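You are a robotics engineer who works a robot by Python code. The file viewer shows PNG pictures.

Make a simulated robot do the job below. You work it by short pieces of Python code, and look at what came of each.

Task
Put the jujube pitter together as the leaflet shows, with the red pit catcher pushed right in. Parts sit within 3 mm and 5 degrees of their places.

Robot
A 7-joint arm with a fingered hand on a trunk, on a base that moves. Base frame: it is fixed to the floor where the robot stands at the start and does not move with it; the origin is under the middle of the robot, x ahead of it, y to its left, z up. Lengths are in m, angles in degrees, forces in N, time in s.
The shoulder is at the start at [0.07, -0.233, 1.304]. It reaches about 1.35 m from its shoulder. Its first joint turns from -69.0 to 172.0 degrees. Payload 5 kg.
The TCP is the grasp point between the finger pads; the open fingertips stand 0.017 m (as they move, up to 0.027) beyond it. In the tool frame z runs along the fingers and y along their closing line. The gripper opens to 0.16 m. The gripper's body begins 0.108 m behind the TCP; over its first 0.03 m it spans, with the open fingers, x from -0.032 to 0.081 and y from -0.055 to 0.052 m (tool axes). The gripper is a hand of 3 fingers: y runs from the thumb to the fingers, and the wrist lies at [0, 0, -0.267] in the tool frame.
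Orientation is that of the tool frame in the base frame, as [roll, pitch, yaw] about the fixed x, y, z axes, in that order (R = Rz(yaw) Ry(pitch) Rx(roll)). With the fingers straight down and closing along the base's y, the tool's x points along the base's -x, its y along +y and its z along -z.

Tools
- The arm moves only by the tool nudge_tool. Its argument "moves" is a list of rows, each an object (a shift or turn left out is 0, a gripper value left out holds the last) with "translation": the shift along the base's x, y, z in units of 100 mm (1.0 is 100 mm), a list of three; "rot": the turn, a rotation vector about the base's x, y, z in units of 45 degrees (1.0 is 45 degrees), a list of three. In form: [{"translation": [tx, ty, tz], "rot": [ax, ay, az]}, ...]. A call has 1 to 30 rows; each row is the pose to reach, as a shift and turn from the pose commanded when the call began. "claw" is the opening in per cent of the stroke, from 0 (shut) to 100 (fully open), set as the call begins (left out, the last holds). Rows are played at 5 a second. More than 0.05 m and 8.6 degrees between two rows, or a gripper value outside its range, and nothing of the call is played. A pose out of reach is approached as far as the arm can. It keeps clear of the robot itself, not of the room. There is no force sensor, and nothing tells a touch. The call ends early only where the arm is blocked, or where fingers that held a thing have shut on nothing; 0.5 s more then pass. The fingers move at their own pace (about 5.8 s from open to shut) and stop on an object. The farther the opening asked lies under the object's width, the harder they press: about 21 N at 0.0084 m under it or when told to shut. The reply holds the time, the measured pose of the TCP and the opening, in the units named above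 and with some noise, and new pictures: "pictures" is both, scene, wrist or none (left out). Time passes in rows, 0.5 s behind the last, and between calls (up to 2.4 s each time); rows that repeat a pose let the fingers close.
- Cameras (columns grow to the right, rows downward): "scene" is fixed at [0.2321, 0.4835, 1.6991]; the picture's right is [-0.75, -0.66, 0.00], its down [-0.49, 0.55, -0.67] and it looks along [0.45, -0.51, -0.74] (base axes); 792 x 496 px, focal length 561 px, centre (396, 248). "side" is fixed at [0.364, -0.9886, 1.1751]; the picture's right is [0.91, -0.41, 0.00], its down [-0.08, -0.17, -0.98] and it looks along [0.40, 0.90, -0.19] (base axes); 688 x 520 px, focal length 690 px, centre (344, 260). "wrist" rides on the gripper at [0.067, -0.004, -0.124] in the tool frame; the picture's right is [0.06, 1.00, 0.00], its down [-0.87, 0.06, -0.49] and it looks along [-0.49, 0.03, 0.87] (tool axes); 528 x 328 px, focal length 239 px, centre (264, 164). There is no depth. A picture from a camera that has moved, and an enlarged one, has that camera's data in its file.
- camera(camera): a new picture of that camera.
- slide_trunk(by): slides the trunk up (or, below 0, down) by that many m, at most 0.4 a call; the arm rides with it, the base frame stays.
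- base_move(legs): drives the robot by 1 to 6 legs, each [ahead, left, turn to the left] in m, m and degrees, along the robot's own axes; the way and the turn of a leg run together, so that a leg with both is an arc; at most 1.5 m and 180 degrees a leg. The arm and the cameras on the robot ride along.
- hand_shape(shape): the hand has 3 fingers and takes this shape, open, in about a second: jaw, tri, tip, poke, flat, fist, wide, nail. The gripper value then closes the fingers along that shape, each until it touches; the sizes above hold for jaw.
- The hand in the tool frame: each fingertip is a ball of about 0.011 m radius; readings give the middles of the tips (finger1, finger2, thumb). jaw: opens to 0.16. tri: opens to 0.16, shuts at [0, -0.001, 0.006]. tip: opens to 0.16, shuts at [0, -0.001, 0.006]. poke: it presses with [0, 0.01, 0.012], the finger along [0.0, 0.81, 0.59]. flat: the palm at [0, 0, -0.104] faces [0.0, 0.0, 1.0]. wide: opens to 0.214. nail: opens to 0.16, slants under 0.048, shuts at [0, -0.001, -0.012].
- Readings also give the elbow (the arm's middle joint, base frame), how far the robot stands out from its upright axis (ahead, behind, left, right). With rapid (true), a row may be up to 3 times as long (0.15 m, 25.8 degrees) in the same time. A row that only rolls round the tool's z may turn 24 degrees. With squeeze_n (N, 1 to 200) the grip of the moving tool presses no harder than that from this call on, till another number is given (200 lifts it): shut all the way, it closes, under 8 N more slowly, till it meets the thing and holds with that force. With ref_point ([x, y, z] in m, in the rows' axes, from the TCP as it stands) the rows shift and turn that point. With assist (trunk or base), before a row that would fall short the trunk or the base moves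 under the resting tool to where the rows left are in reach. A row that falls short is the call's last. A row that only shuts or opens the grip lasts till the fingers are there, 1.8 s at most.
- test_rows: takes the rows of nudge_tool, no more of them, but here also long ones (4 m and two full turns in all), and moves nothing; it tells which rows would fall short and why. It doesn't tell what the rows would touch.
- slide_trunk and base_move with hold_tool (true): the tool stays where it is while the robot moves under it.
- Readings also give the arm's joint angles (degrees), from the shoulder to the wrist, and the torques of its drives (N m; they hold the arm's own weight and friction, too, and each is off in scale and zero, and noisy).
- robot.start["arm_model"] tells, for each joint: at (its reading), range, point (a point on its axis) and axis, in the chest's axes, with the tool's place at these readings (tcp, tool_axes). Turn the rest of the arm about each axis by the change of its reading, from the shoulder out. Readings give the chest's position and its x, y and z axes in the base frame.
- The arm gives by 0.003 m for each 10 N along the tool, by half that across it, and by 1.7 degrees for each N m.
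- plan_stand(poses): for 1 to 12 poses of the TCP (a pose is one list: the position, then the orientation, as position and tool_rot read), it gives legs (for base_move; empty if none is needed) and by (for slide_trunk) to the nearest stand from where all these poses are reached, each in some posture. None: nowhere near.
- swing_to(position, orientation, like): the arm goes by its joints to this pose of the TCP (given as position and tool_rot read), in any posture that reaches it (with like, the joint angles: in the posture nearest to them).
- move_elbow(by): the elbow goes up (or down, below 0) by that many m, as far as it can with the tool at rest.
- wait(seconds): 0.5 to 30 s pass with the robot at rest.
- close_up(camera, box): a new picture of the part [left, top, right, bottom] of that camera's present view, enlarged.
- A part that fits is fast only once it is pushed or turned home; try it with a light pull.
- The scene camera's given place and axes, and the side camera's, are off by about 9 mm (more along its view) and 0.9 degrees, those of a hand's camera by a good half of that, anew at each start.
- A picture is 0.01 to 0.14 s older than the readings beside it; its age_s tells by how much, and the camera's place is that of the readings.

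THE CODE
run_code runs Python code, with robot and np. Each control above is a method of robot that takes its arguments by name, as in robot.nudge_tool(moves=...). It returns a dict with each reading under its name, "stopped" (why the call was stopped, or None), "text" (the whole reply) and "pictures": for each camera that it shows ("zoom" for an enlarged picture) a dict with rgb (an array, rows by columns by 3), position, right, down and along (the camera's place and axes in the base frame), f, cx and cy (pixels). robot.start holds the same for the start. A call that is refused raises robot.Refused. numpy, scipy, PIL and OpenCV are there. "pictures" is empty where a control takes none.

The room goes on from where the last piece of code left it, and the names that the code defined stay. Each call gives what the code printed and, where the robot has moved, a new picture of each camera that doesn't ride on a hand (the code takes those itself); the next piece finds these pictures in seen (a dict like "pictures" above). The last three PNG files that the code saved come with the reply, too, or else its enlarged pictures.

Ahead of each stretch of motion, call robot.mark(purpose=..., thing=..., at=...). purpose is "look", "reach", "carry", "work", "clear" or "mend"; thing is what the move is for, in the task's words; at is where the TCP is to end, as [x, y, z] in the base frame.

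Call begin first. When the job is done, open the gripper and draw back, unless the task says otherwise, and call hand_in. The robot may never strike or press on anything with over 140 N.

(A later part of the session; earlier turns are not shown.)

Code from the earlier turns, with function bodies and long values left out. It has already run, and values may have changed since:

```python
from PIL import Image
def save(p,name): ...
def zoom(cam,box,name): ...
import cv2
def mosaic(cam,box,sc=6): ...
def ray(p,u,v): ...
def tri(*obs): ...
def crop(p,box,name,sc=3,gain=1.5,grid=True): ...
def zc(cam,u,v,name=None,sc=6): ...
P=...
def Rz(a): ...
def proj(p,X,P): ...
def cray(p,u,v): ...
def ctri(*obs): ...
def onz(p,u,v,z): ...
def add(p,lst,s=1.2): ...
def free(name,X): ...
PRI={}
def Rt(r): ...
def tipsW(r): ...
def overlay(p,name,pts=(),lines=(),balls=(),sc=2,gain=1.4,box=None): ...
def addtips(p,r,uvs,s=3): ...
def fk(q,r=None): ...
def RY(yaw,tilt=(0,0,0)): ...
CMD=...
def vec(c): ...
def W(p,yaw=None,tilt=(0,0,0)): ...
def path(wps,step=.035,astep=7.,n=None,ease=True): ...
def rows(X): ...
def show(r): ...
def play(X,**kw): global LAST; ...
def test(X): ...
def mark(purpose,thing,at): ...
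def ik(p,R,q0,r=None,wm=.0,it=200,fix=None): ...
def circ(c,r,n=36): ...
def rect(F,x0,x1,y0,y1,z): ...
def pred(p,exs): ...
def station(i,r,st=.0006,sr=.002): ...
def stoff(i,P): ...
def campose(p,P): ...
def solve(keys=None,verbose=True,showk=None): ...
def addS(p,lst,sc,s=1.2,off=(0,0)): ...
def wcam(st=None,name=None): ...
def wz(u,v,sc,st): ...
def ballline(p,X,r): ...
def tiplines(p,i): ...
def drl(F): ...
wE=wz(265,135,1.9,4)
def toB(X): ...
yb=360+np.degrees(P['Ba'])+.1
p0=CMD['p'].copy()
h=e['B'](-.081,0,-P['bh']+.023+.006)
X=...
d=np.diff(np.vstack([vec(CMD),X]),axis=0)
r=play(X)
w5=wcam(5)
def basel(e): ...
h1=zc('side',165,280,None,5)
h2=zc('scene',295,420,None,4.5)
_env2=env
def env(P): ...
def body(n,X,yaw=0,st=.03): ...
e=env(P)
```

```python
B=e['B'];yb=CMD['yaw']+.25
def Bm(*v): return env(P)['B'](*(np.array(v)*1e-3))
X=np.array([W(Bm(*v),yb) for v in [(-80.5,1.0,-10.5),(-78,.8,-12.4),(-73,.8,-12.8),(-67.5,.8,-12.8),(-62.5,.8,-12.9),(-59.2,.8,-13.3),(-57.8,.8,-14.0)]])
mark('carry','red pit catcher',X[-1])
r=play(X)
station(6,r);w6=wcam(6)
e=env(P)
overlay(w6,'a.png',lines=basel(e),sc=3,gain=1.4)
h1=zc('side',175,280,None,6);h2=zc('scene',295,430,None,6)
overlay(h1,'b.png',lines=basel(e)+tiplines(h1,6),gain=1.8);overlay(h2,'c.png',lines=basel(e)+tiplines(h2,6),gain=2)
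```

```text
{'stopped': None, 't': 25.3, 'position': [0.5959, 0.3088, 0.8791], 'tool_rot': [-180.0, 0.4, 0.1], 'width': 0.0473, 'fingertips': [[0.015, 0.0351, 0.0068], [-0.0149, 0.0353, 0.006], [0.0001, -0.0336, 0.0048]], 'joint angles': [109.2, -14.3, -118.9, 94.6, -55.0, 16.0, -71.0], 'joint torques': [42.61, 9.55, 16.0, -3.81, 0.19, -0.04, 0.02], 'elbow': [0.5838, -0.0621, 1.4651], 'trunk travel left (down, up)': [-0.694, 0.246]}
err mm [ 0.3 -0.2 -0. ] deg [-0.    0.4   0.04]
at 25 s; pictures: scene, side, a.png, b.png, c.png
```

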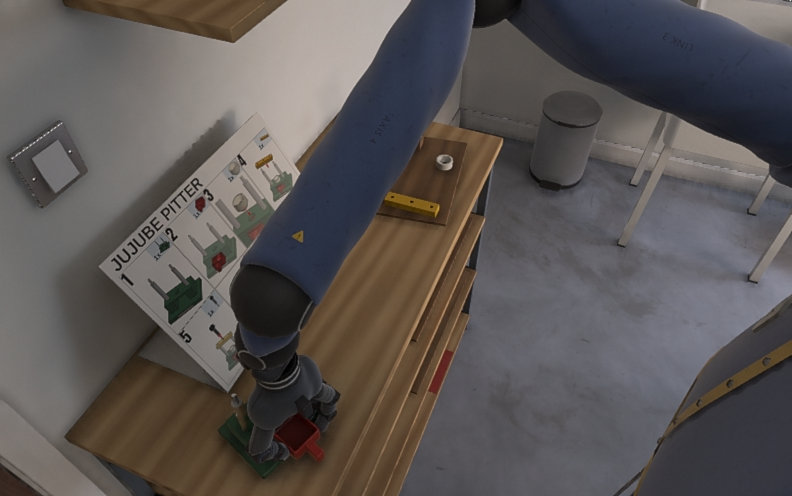

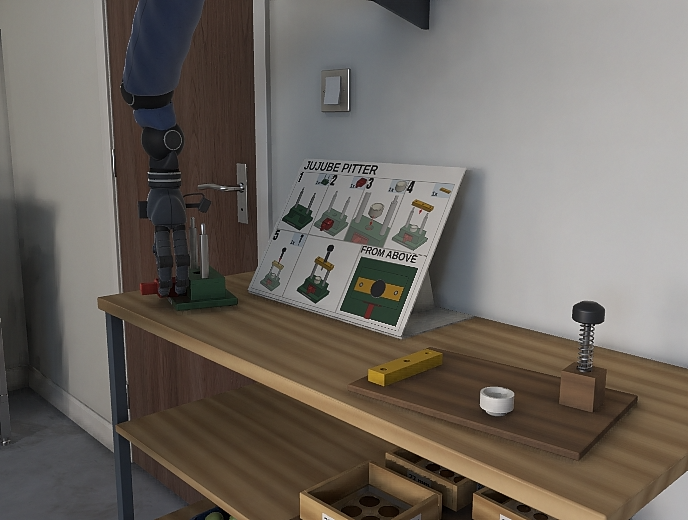

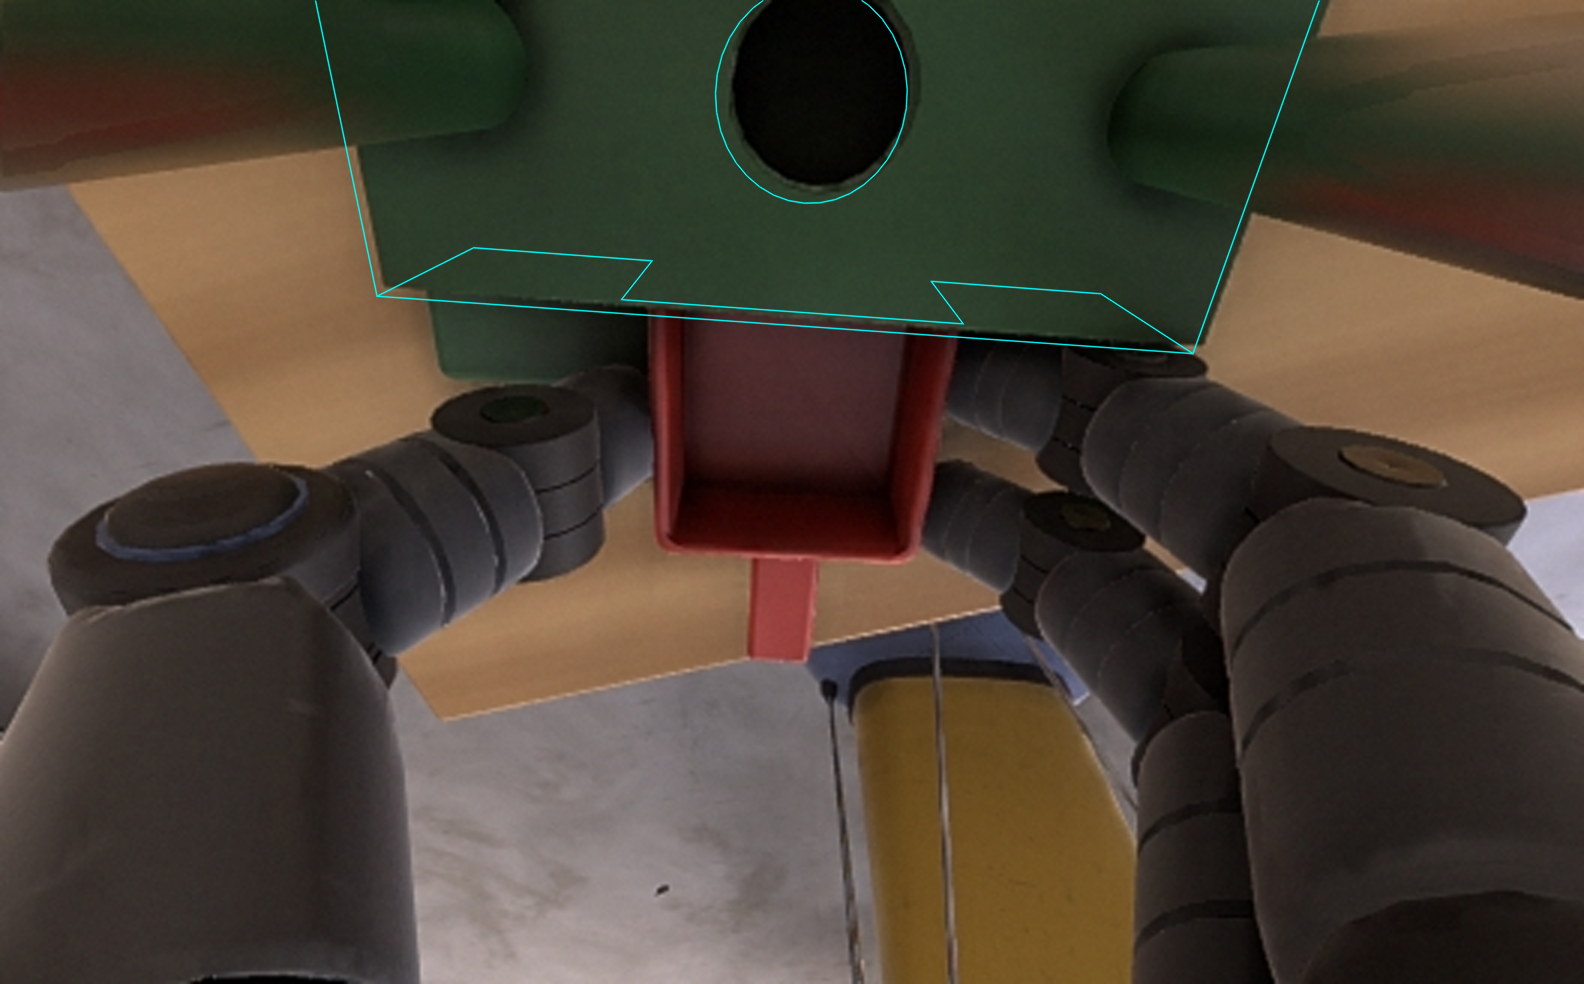

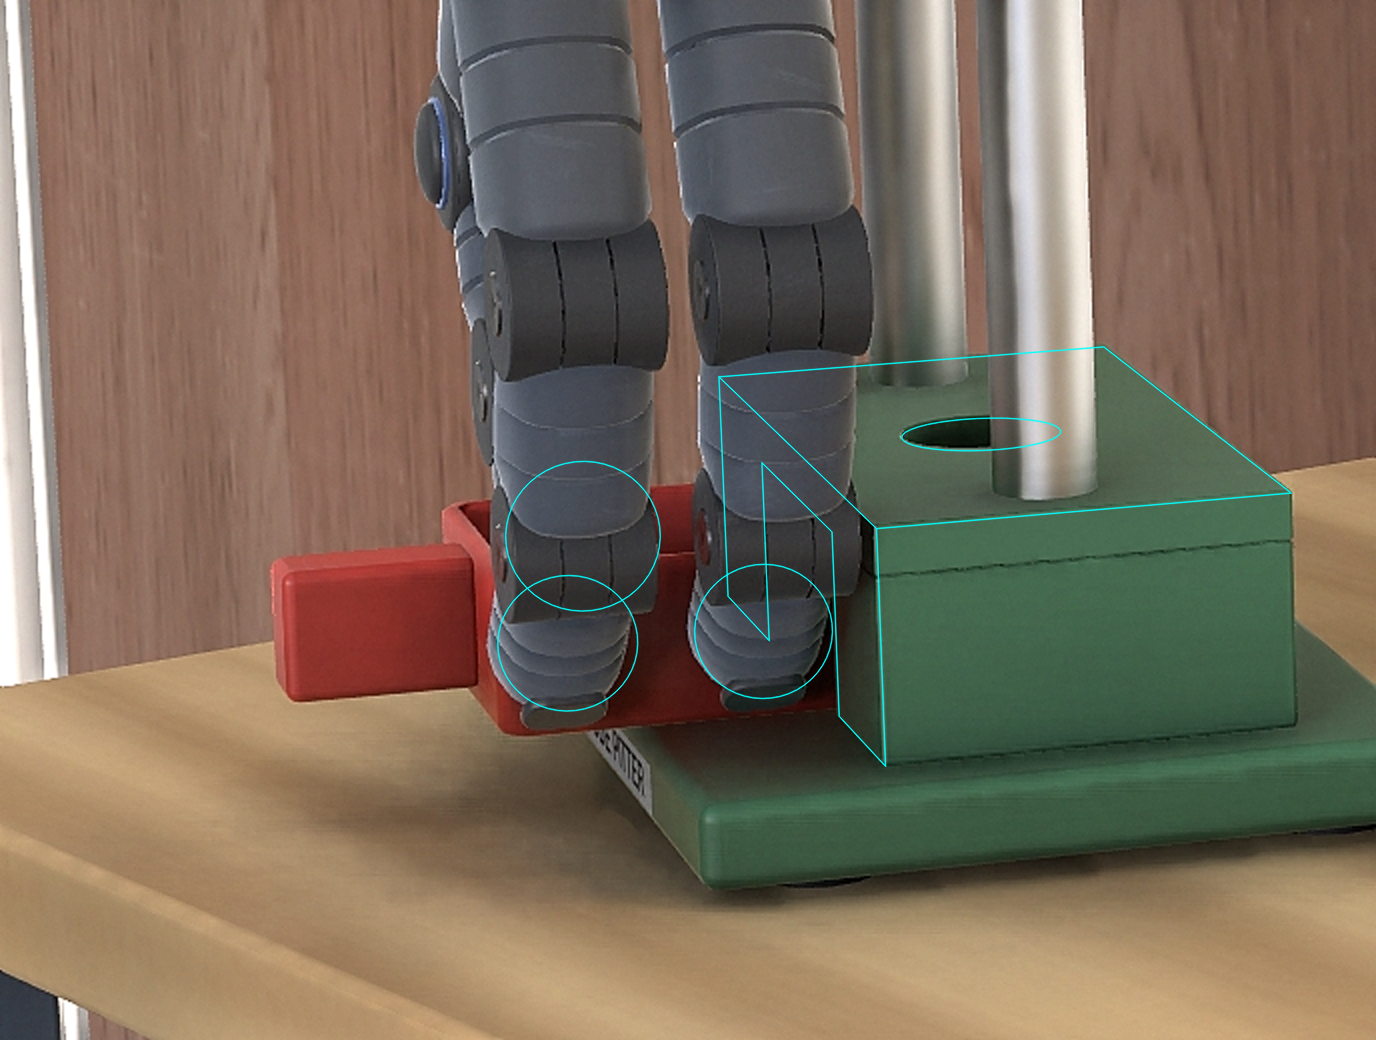

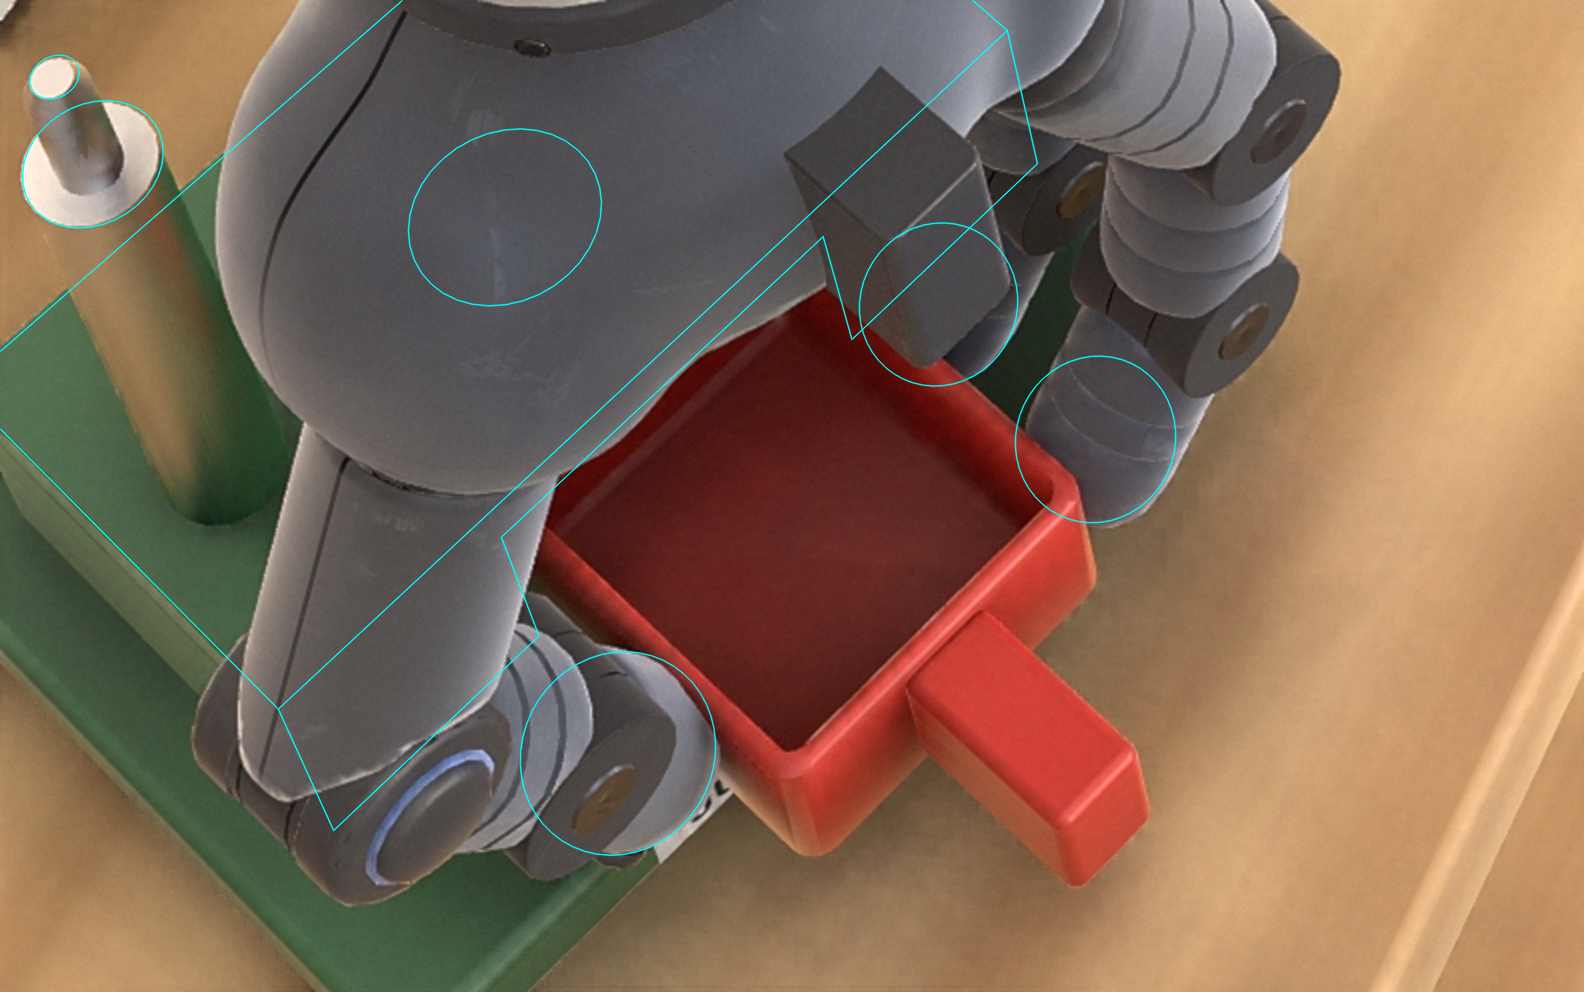

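```python
addS(w6,[('B(-bf,bw,0)',386,287),('B(-bf,-bw,0)',1205,345)],3,.4)
addS(h1,[('tip(6,0)',757,632),('tip(6,1)',559,644)],2,1.5)
yb=CMD['yaw']
mark('reach','red pit catcher',Bm(-126,-41,-16))
X=path([W(Bm(-100,0,-14),yb),W(Bm(-129,-4,-15),yb),W(Bm(-126,-41,-16),yb)],step=.016)
X=np.vstack([vec(CMD),vec(CMD),X])
print(np.array([toB(x[:3]) for x in X]))
r=play(X,claw=37)
station(7,r);w7=wcam(7)
e=env(P)
overlay(w7,'a.png',lines=basel(e)+tiplines(w7,7),sc=3,gain=1.4)
h1=zc('side',160,280,None,5);h2=zc('scene',305,445,None,5)
overlay(h1,'b.png',lines=basel(e)+tiplines(h1,7),gain=1.8);overlay(h2,'c.png',lines=basel(e)+tiplines(h2,7),gain=2)
print(toB(e['tip'](7,2)))
```

```text
[[-5.780e+01  8.000e-01 -1.400e+01]
 [-5.780e+01  8.000e-01 -1.400e+01]
 [-6.230e+01  7.000e-01 -1.400e+01]
 [-7.130e+01  5.000e-01 -1.400e+01]
 [-8.470e+01  1.000e-01 -1.410e+01]
 [-9.810e+01 -6.000e-01 -1.420e+01]
 [-1.116e+02 -1.600e+00 -1.440e+01]
 [-1.227e+02 -7.900e+00 -1.490e+01]
 [-1.261e+02 -2.080e+01 -1.540e+01]
 [-1.265e+02 -3.090e+01 -1.570e+01]
 [-1.262e+02 -3.760e+01 -1.590e+01]
 [-1.260e+02 -4.100e+01 -1.600e+01]]
{'stopped': None, 't': 28.9, 'position': [0.5269, 0.2653, 0.8779], 'tool_rot': [-179.9, 0.3, 0.1], 'width': 0.0577, 'fingertips': [[0.0152, 0.0399, 0.0056], [-0.0144, 0.0403, 0.0064], [-0.0001, -0.0419, 0.0053]], 'joint angles': [109.7, -11.4, -117.2, 106.3, -55.0, 10.3, -63.8], 'joint torques': [39.5, 8.09, 16.16, -3.84, 0.2, -0.02, 0.05], 'elbow': [0.5879, -0.093, 1.4738], 'trunk travel left (down, up)': [-0.694, 0.246]}
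err mm [-0.3 -2.2  0.8] deg [0.1  0.3  0.04]
[-126.7   -1.3  -20.5]
at 29 s; pictures: scene, side, a.png, b.png, c.png
```

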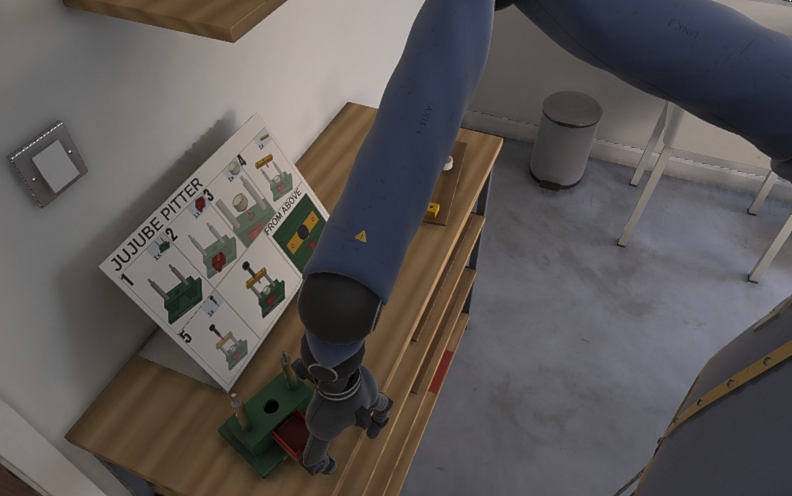

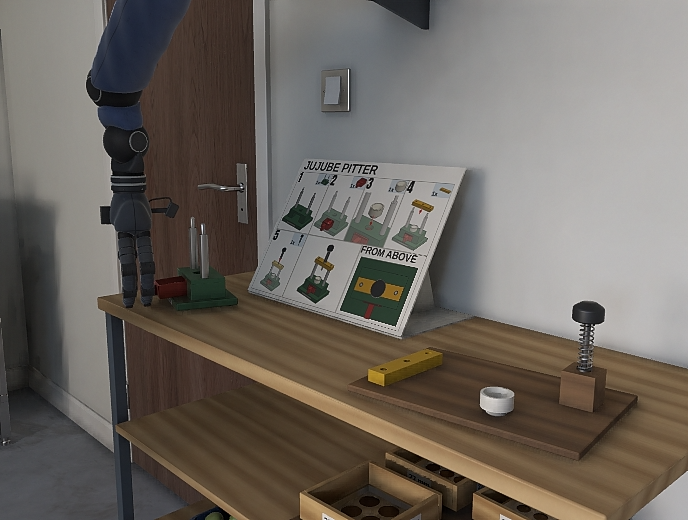

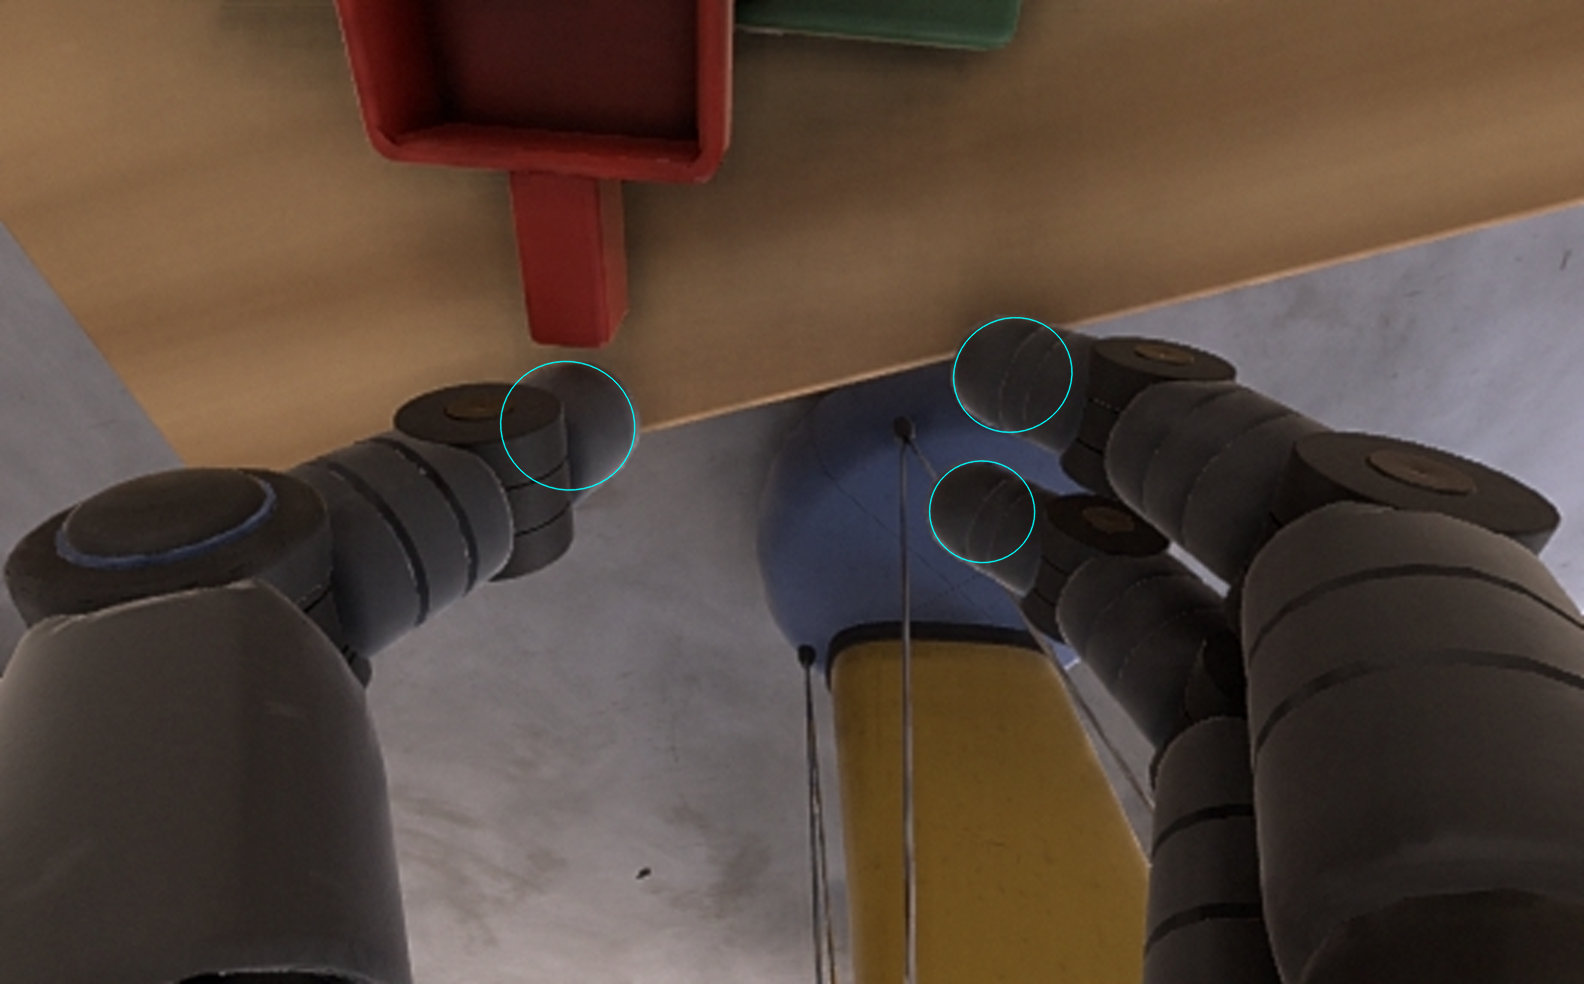

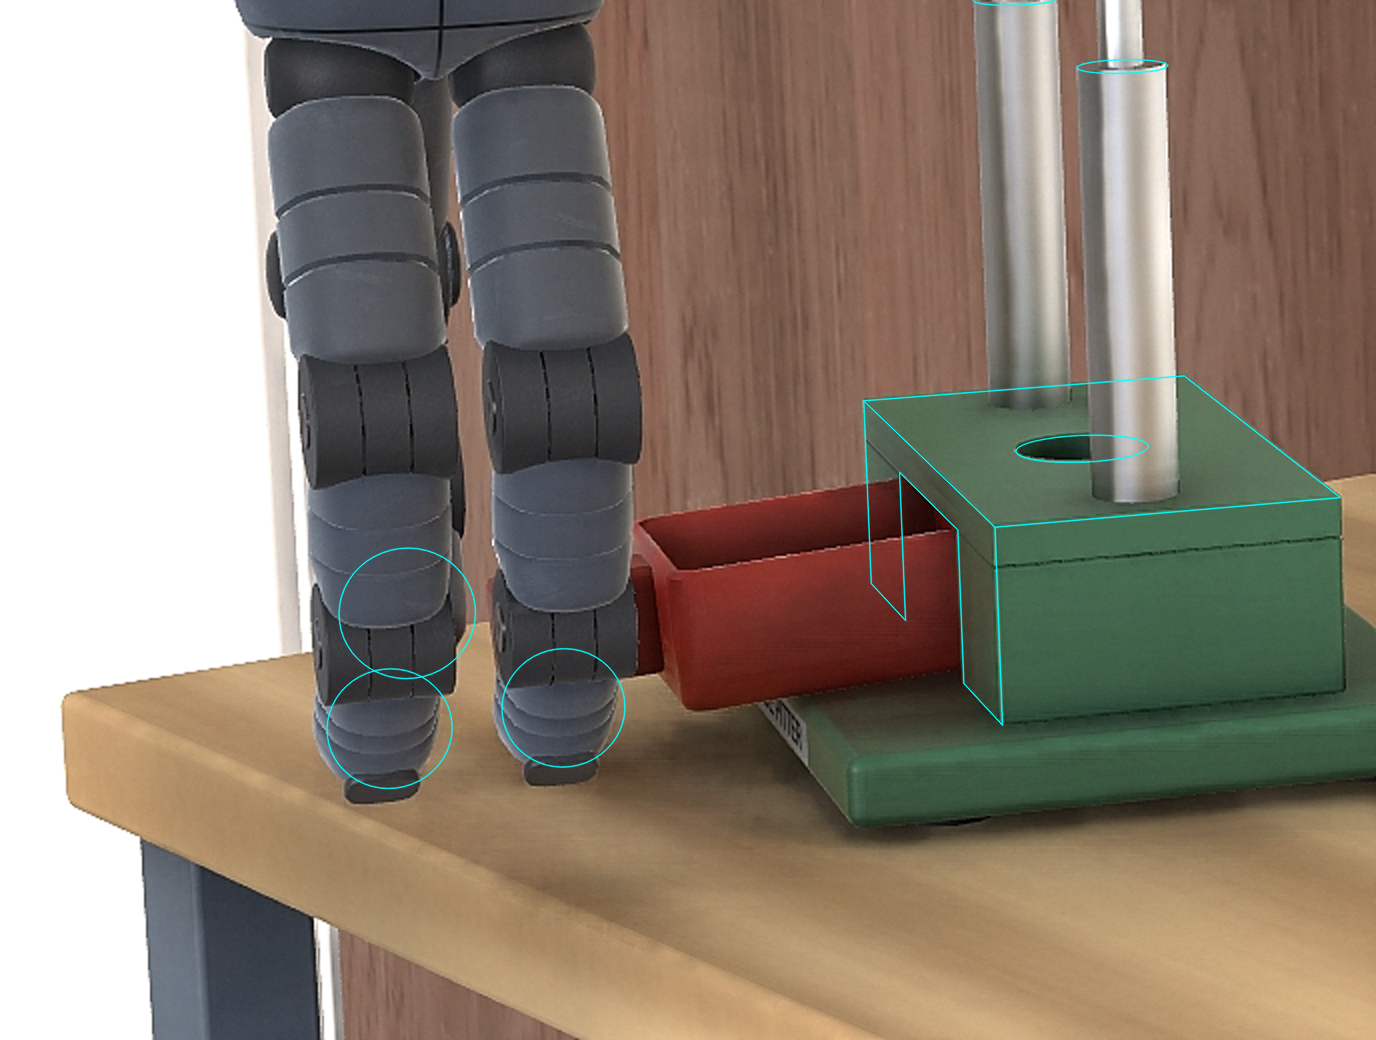

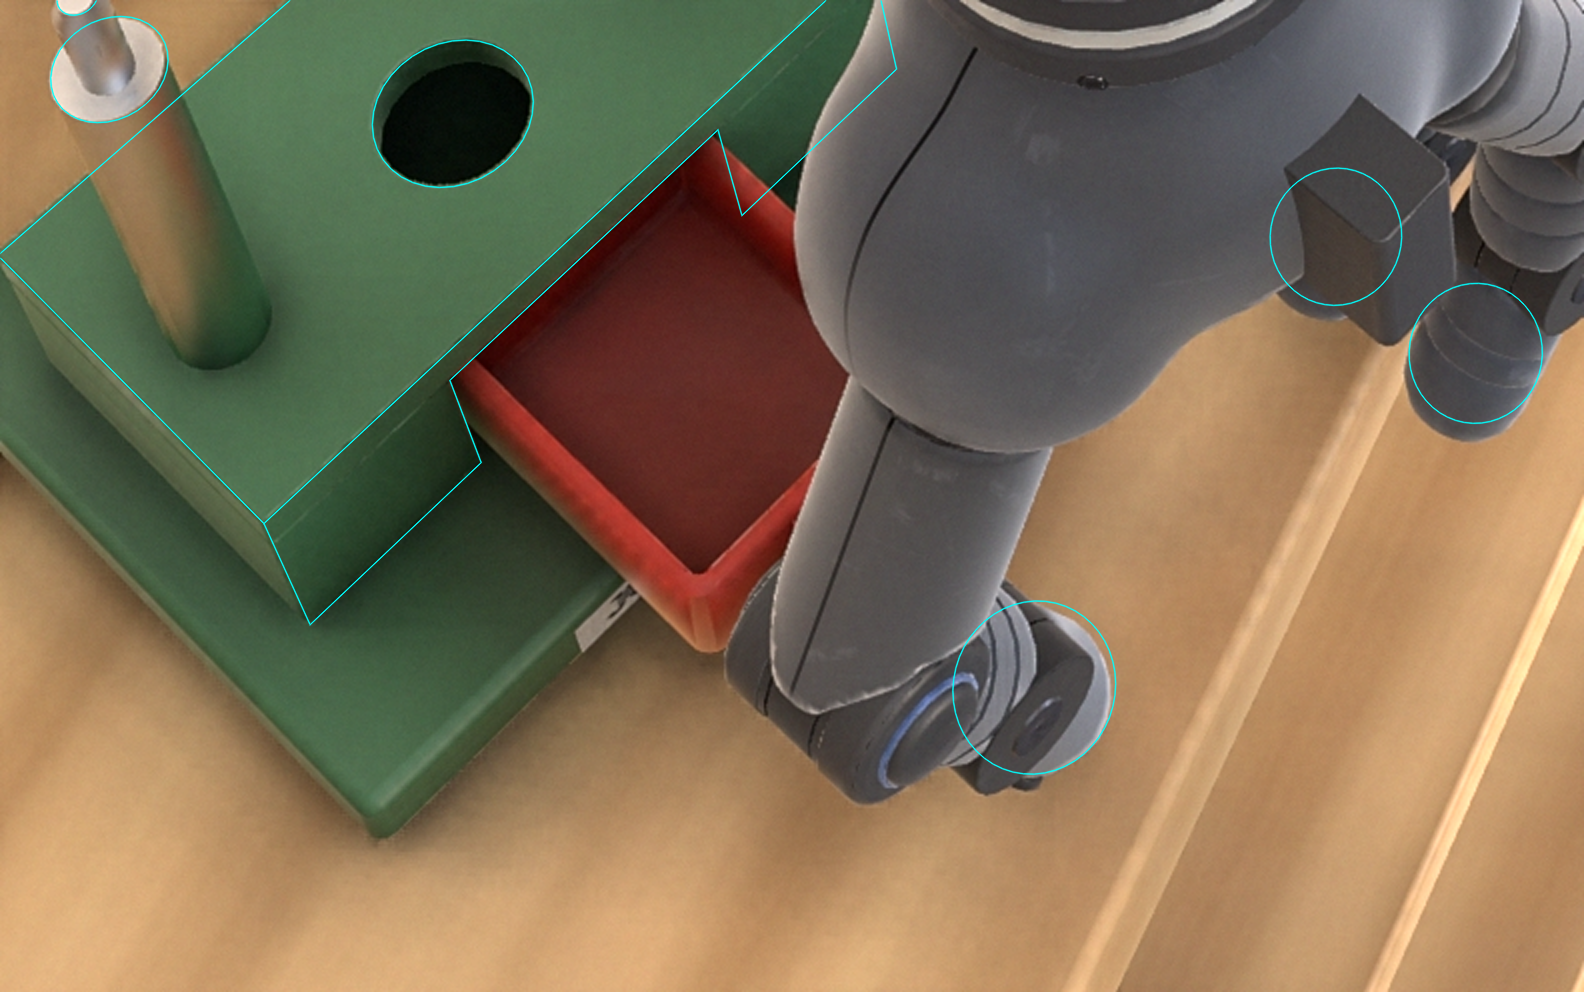

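```python
X=np.array([W(Bm(*v),yb) for v in [(-123,-41.3,-16.3),(-119.5,-41.5,-15.7),(-115.5,-41.7,-14),(-110,-42,-12.8),(-102,-42,-12.5),(-94,-42,-12.5),(-86,-42,-12.5),(-79.5,-42,-12.5),(-75,-42,-12.5),(-72.5,-42,-12.5),(-71.3,-42,-12.5)]])
mark('work','red pit catcher',X[-1])
r=play(X)
station(8,r);w8=wcam(8)
e=env(P)
Fd=lambda *v: e['B'](-.0017-v[0],-v[1],v[2]-P['bh'])
overlay(w8,'a.png',lines=basel(e)+tiplines(w8,8)+drl(Fd),sc=3,gain=1.6)
h1=zc('side',175,280,None,6);h2=zc('scene',290,425,None,5)
overlay(h1,'b.png',lines=basel(e)+tiplines(h1,8)+drl(Fd),gain=1.8);overlay(h2,'c.png',lines=basel(e)+tiplines(h2,8)+drl(Fd),gain=2)
print(toB(e['tip'](8,2)))
```

```text
{'stopped': None, 't': 31.4, 'position': [0.5825, 0.266, 0.881], 'tool_rot': [-179.9, 0.3, 0.1], 'width': 0.058, 'fingertips': [[0.0152, 0.0399, 0.0056], [-0.0144, 0.0403, 0.0064], [-0.0001, -0.0419, 0.0053]], 'joint angles': [109.7, -10.5, -118.7, 100.7, -54.9, 13.4, -69.8], 'joint torques': [42.35, 9.43, 15.64, -4.03, 0.15, -0.32, 0.2], 'elbow': [0.5925, -0.0997, 1.4696], 'trunk travel left (down, up)': [-0.694, 0.246]}
err mm [ 0.6 -0.3  0.4] deg [0.1  0.3  0.04]
[-71.1  -0.4 -17.4]
at 31 s; pictures: scene, side, a.png, b.png, c.png
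```

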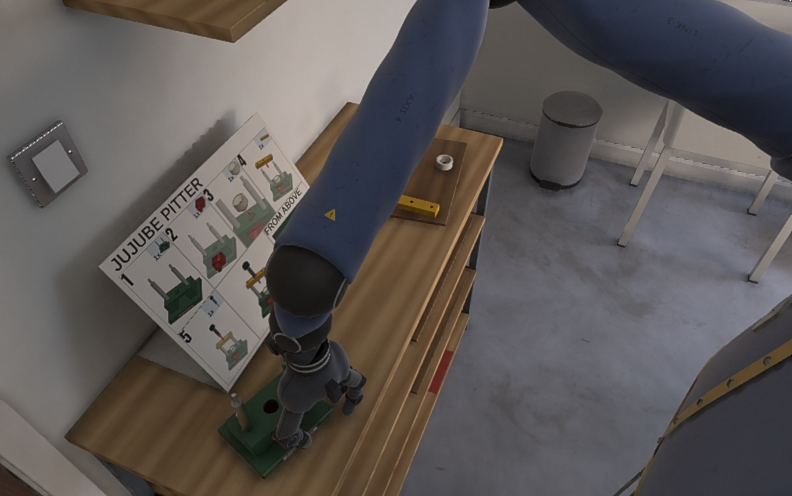

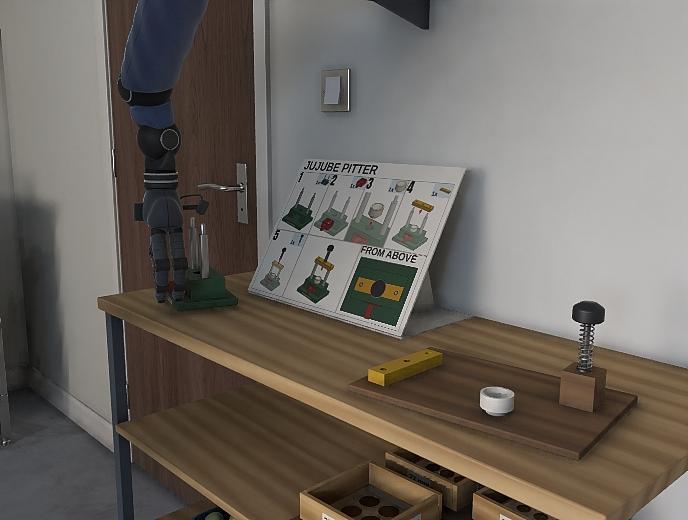

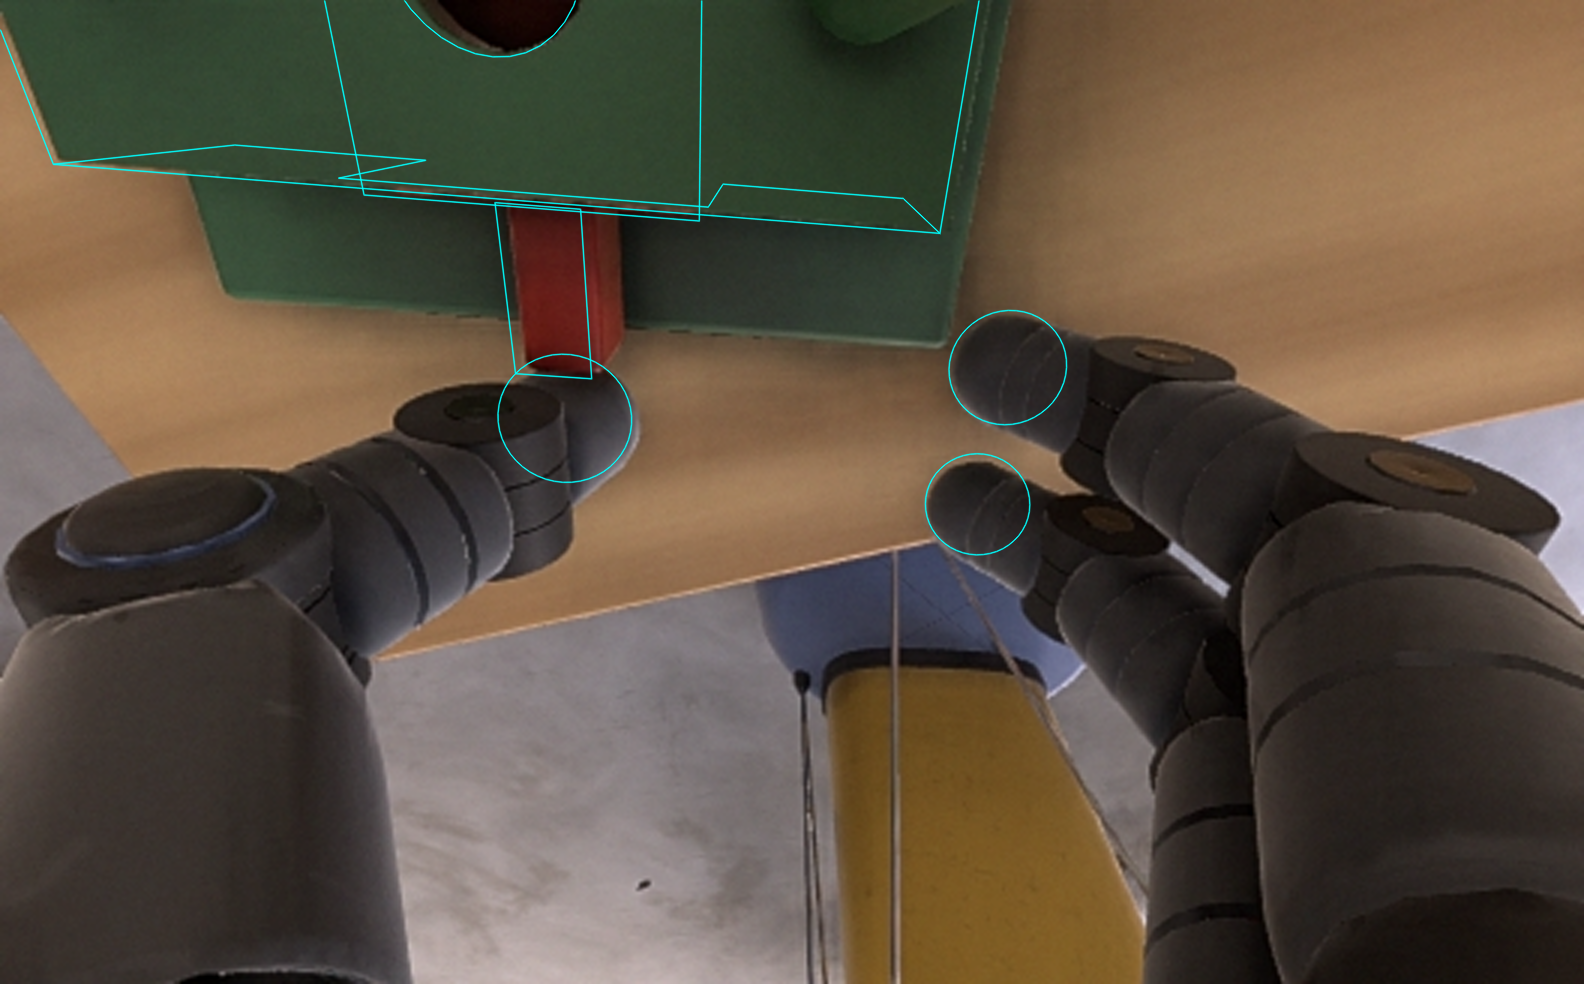

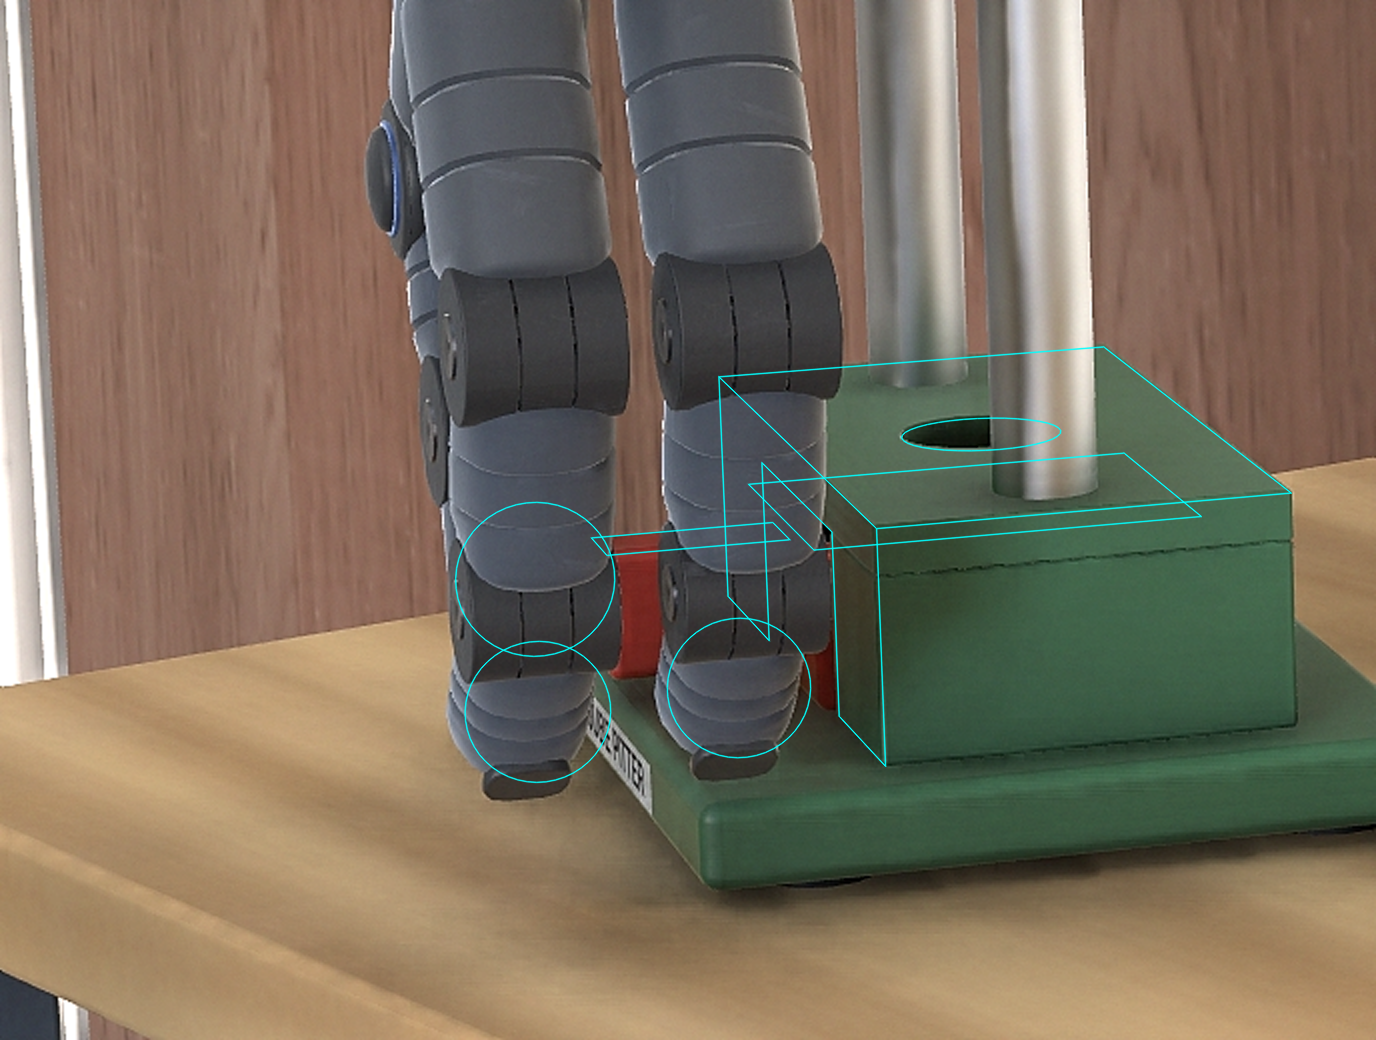

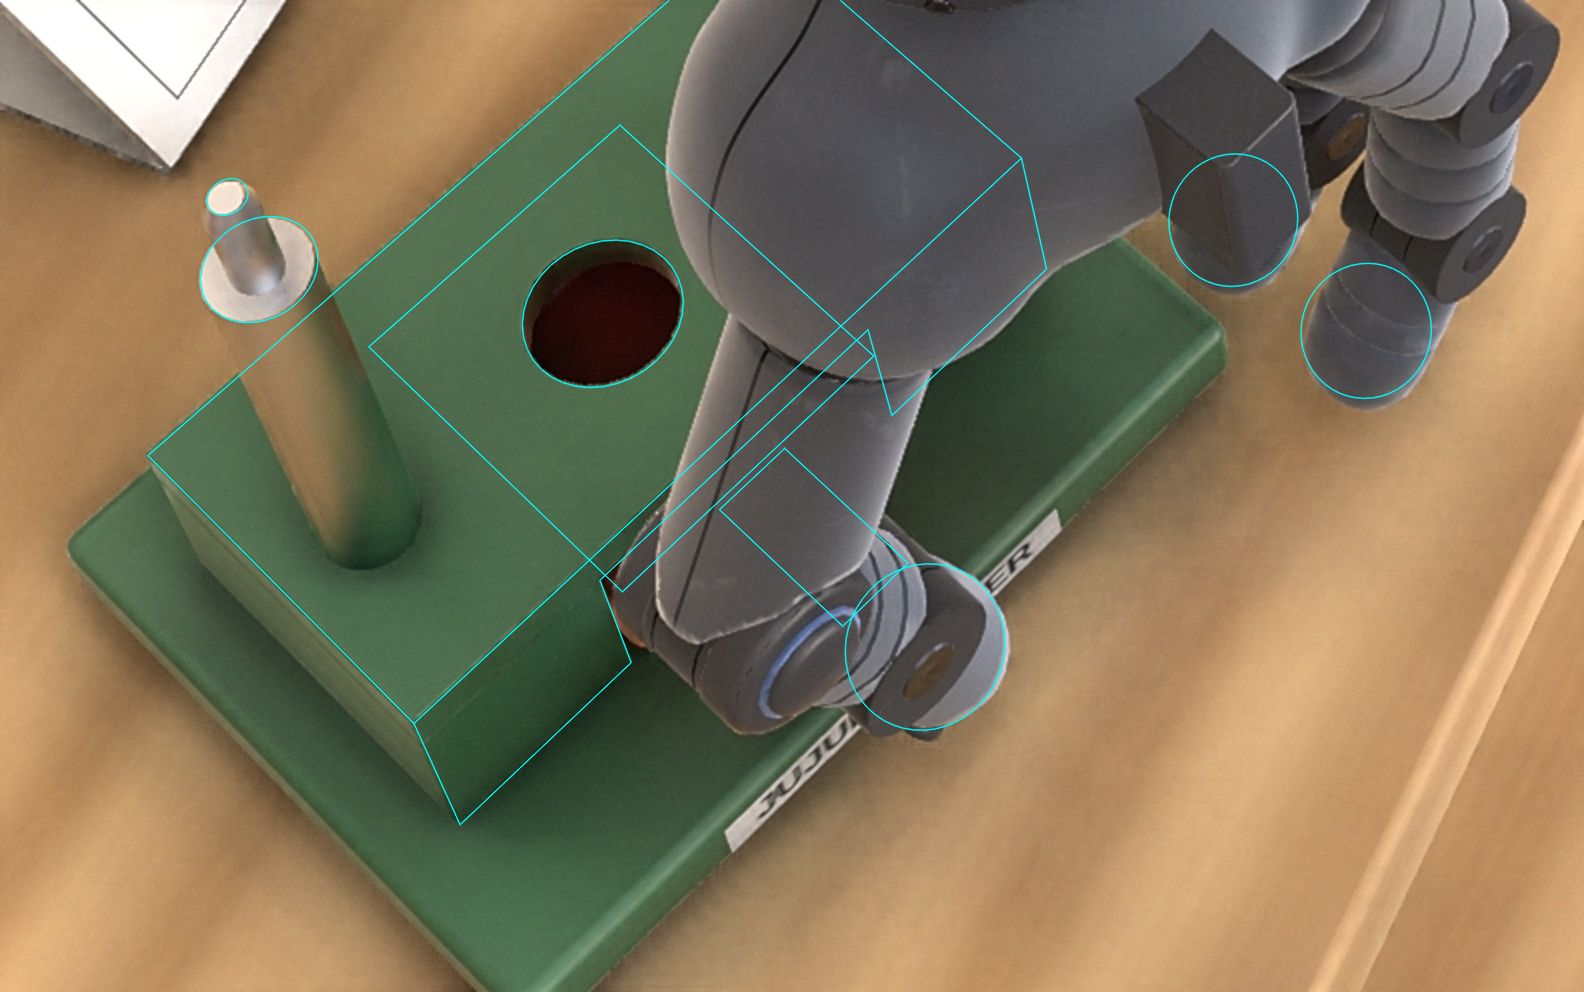

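```python
addS(w8,[('B(-bf,bw,0)',58,160)],3,.4)
addS(h1,[('tip(8,0)',726,691),('tip(8,1)',519,713)],2,1.5)
h1o,h2o=h1,h2
x=W(Bm(-69.7,-42,-12.5),yb)
mark('work','red pit catcher',x)
r=play(x)
station(9,r);w9=wz(185,75,3,9)
e=env(P)
overlay(w9,'a.png',lines=basel(e)+drl(Fd),sc=3,gain=1.8)
h1=zc('side',175,280,None,6);h2=zc('scene',290,425,None,5)
Image.fromarray(np.hstack([overlay(p,None,gain=2,sc=3,box=[260,230,520,460]) for p in (h1o,h1)])).save('b.png')
def shift(pa,pb,box):
    l,t,r_,b=box
    A,Bb=[cv2.GaussianBlur(np.asarray(p['rgb']).astype(np.float32)[t:b,l:r_].mean(2),(0,0),1) for p in (pa,pb)]
    M=np.eye(2,3,dtype=np.float32);cv2.findTransformECC(A,Bb,M,cv2.MOTION_TRANSLATION);return M[:,2].round(2)
print('base shift px',shift(h1o,h1,[480,100,680,440]),shift(h2o,h2,[20,70,220,400]))
```

```text
{'stopped': None, 't': 31.9, 'position': [0.5822, 0.2672, 0.8815], 'tool_rot': [-179.8, 0.4, 0.4], 'width': 0.0582, 'fingertips': [[0.0152, 0.0399, 0.0056], [-0.0144, 0.0403, 0.0064], [-0.0004, -0.0413, 0.0047]], 'joint angles': [109.7, -10.4, -118.8, 100.6, -54.9, 13.4, -70.1], 'joint torques': [43.16, 10.46, 15.03, -7.28, -0.22, -1.13, 0.23], 'elbow': [0.5909, -0.0982, 1.4708], 'trunk travel left (down, up)': [-0.694, 0.246]}
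err mm [-1.3  0.9  0.9] deg [0.2  0.4  0.34]
base shift px [ 0.12 -0.02] [-0.    0.02]
at 32 s; pictures: scene, side, a.png, b.png
```

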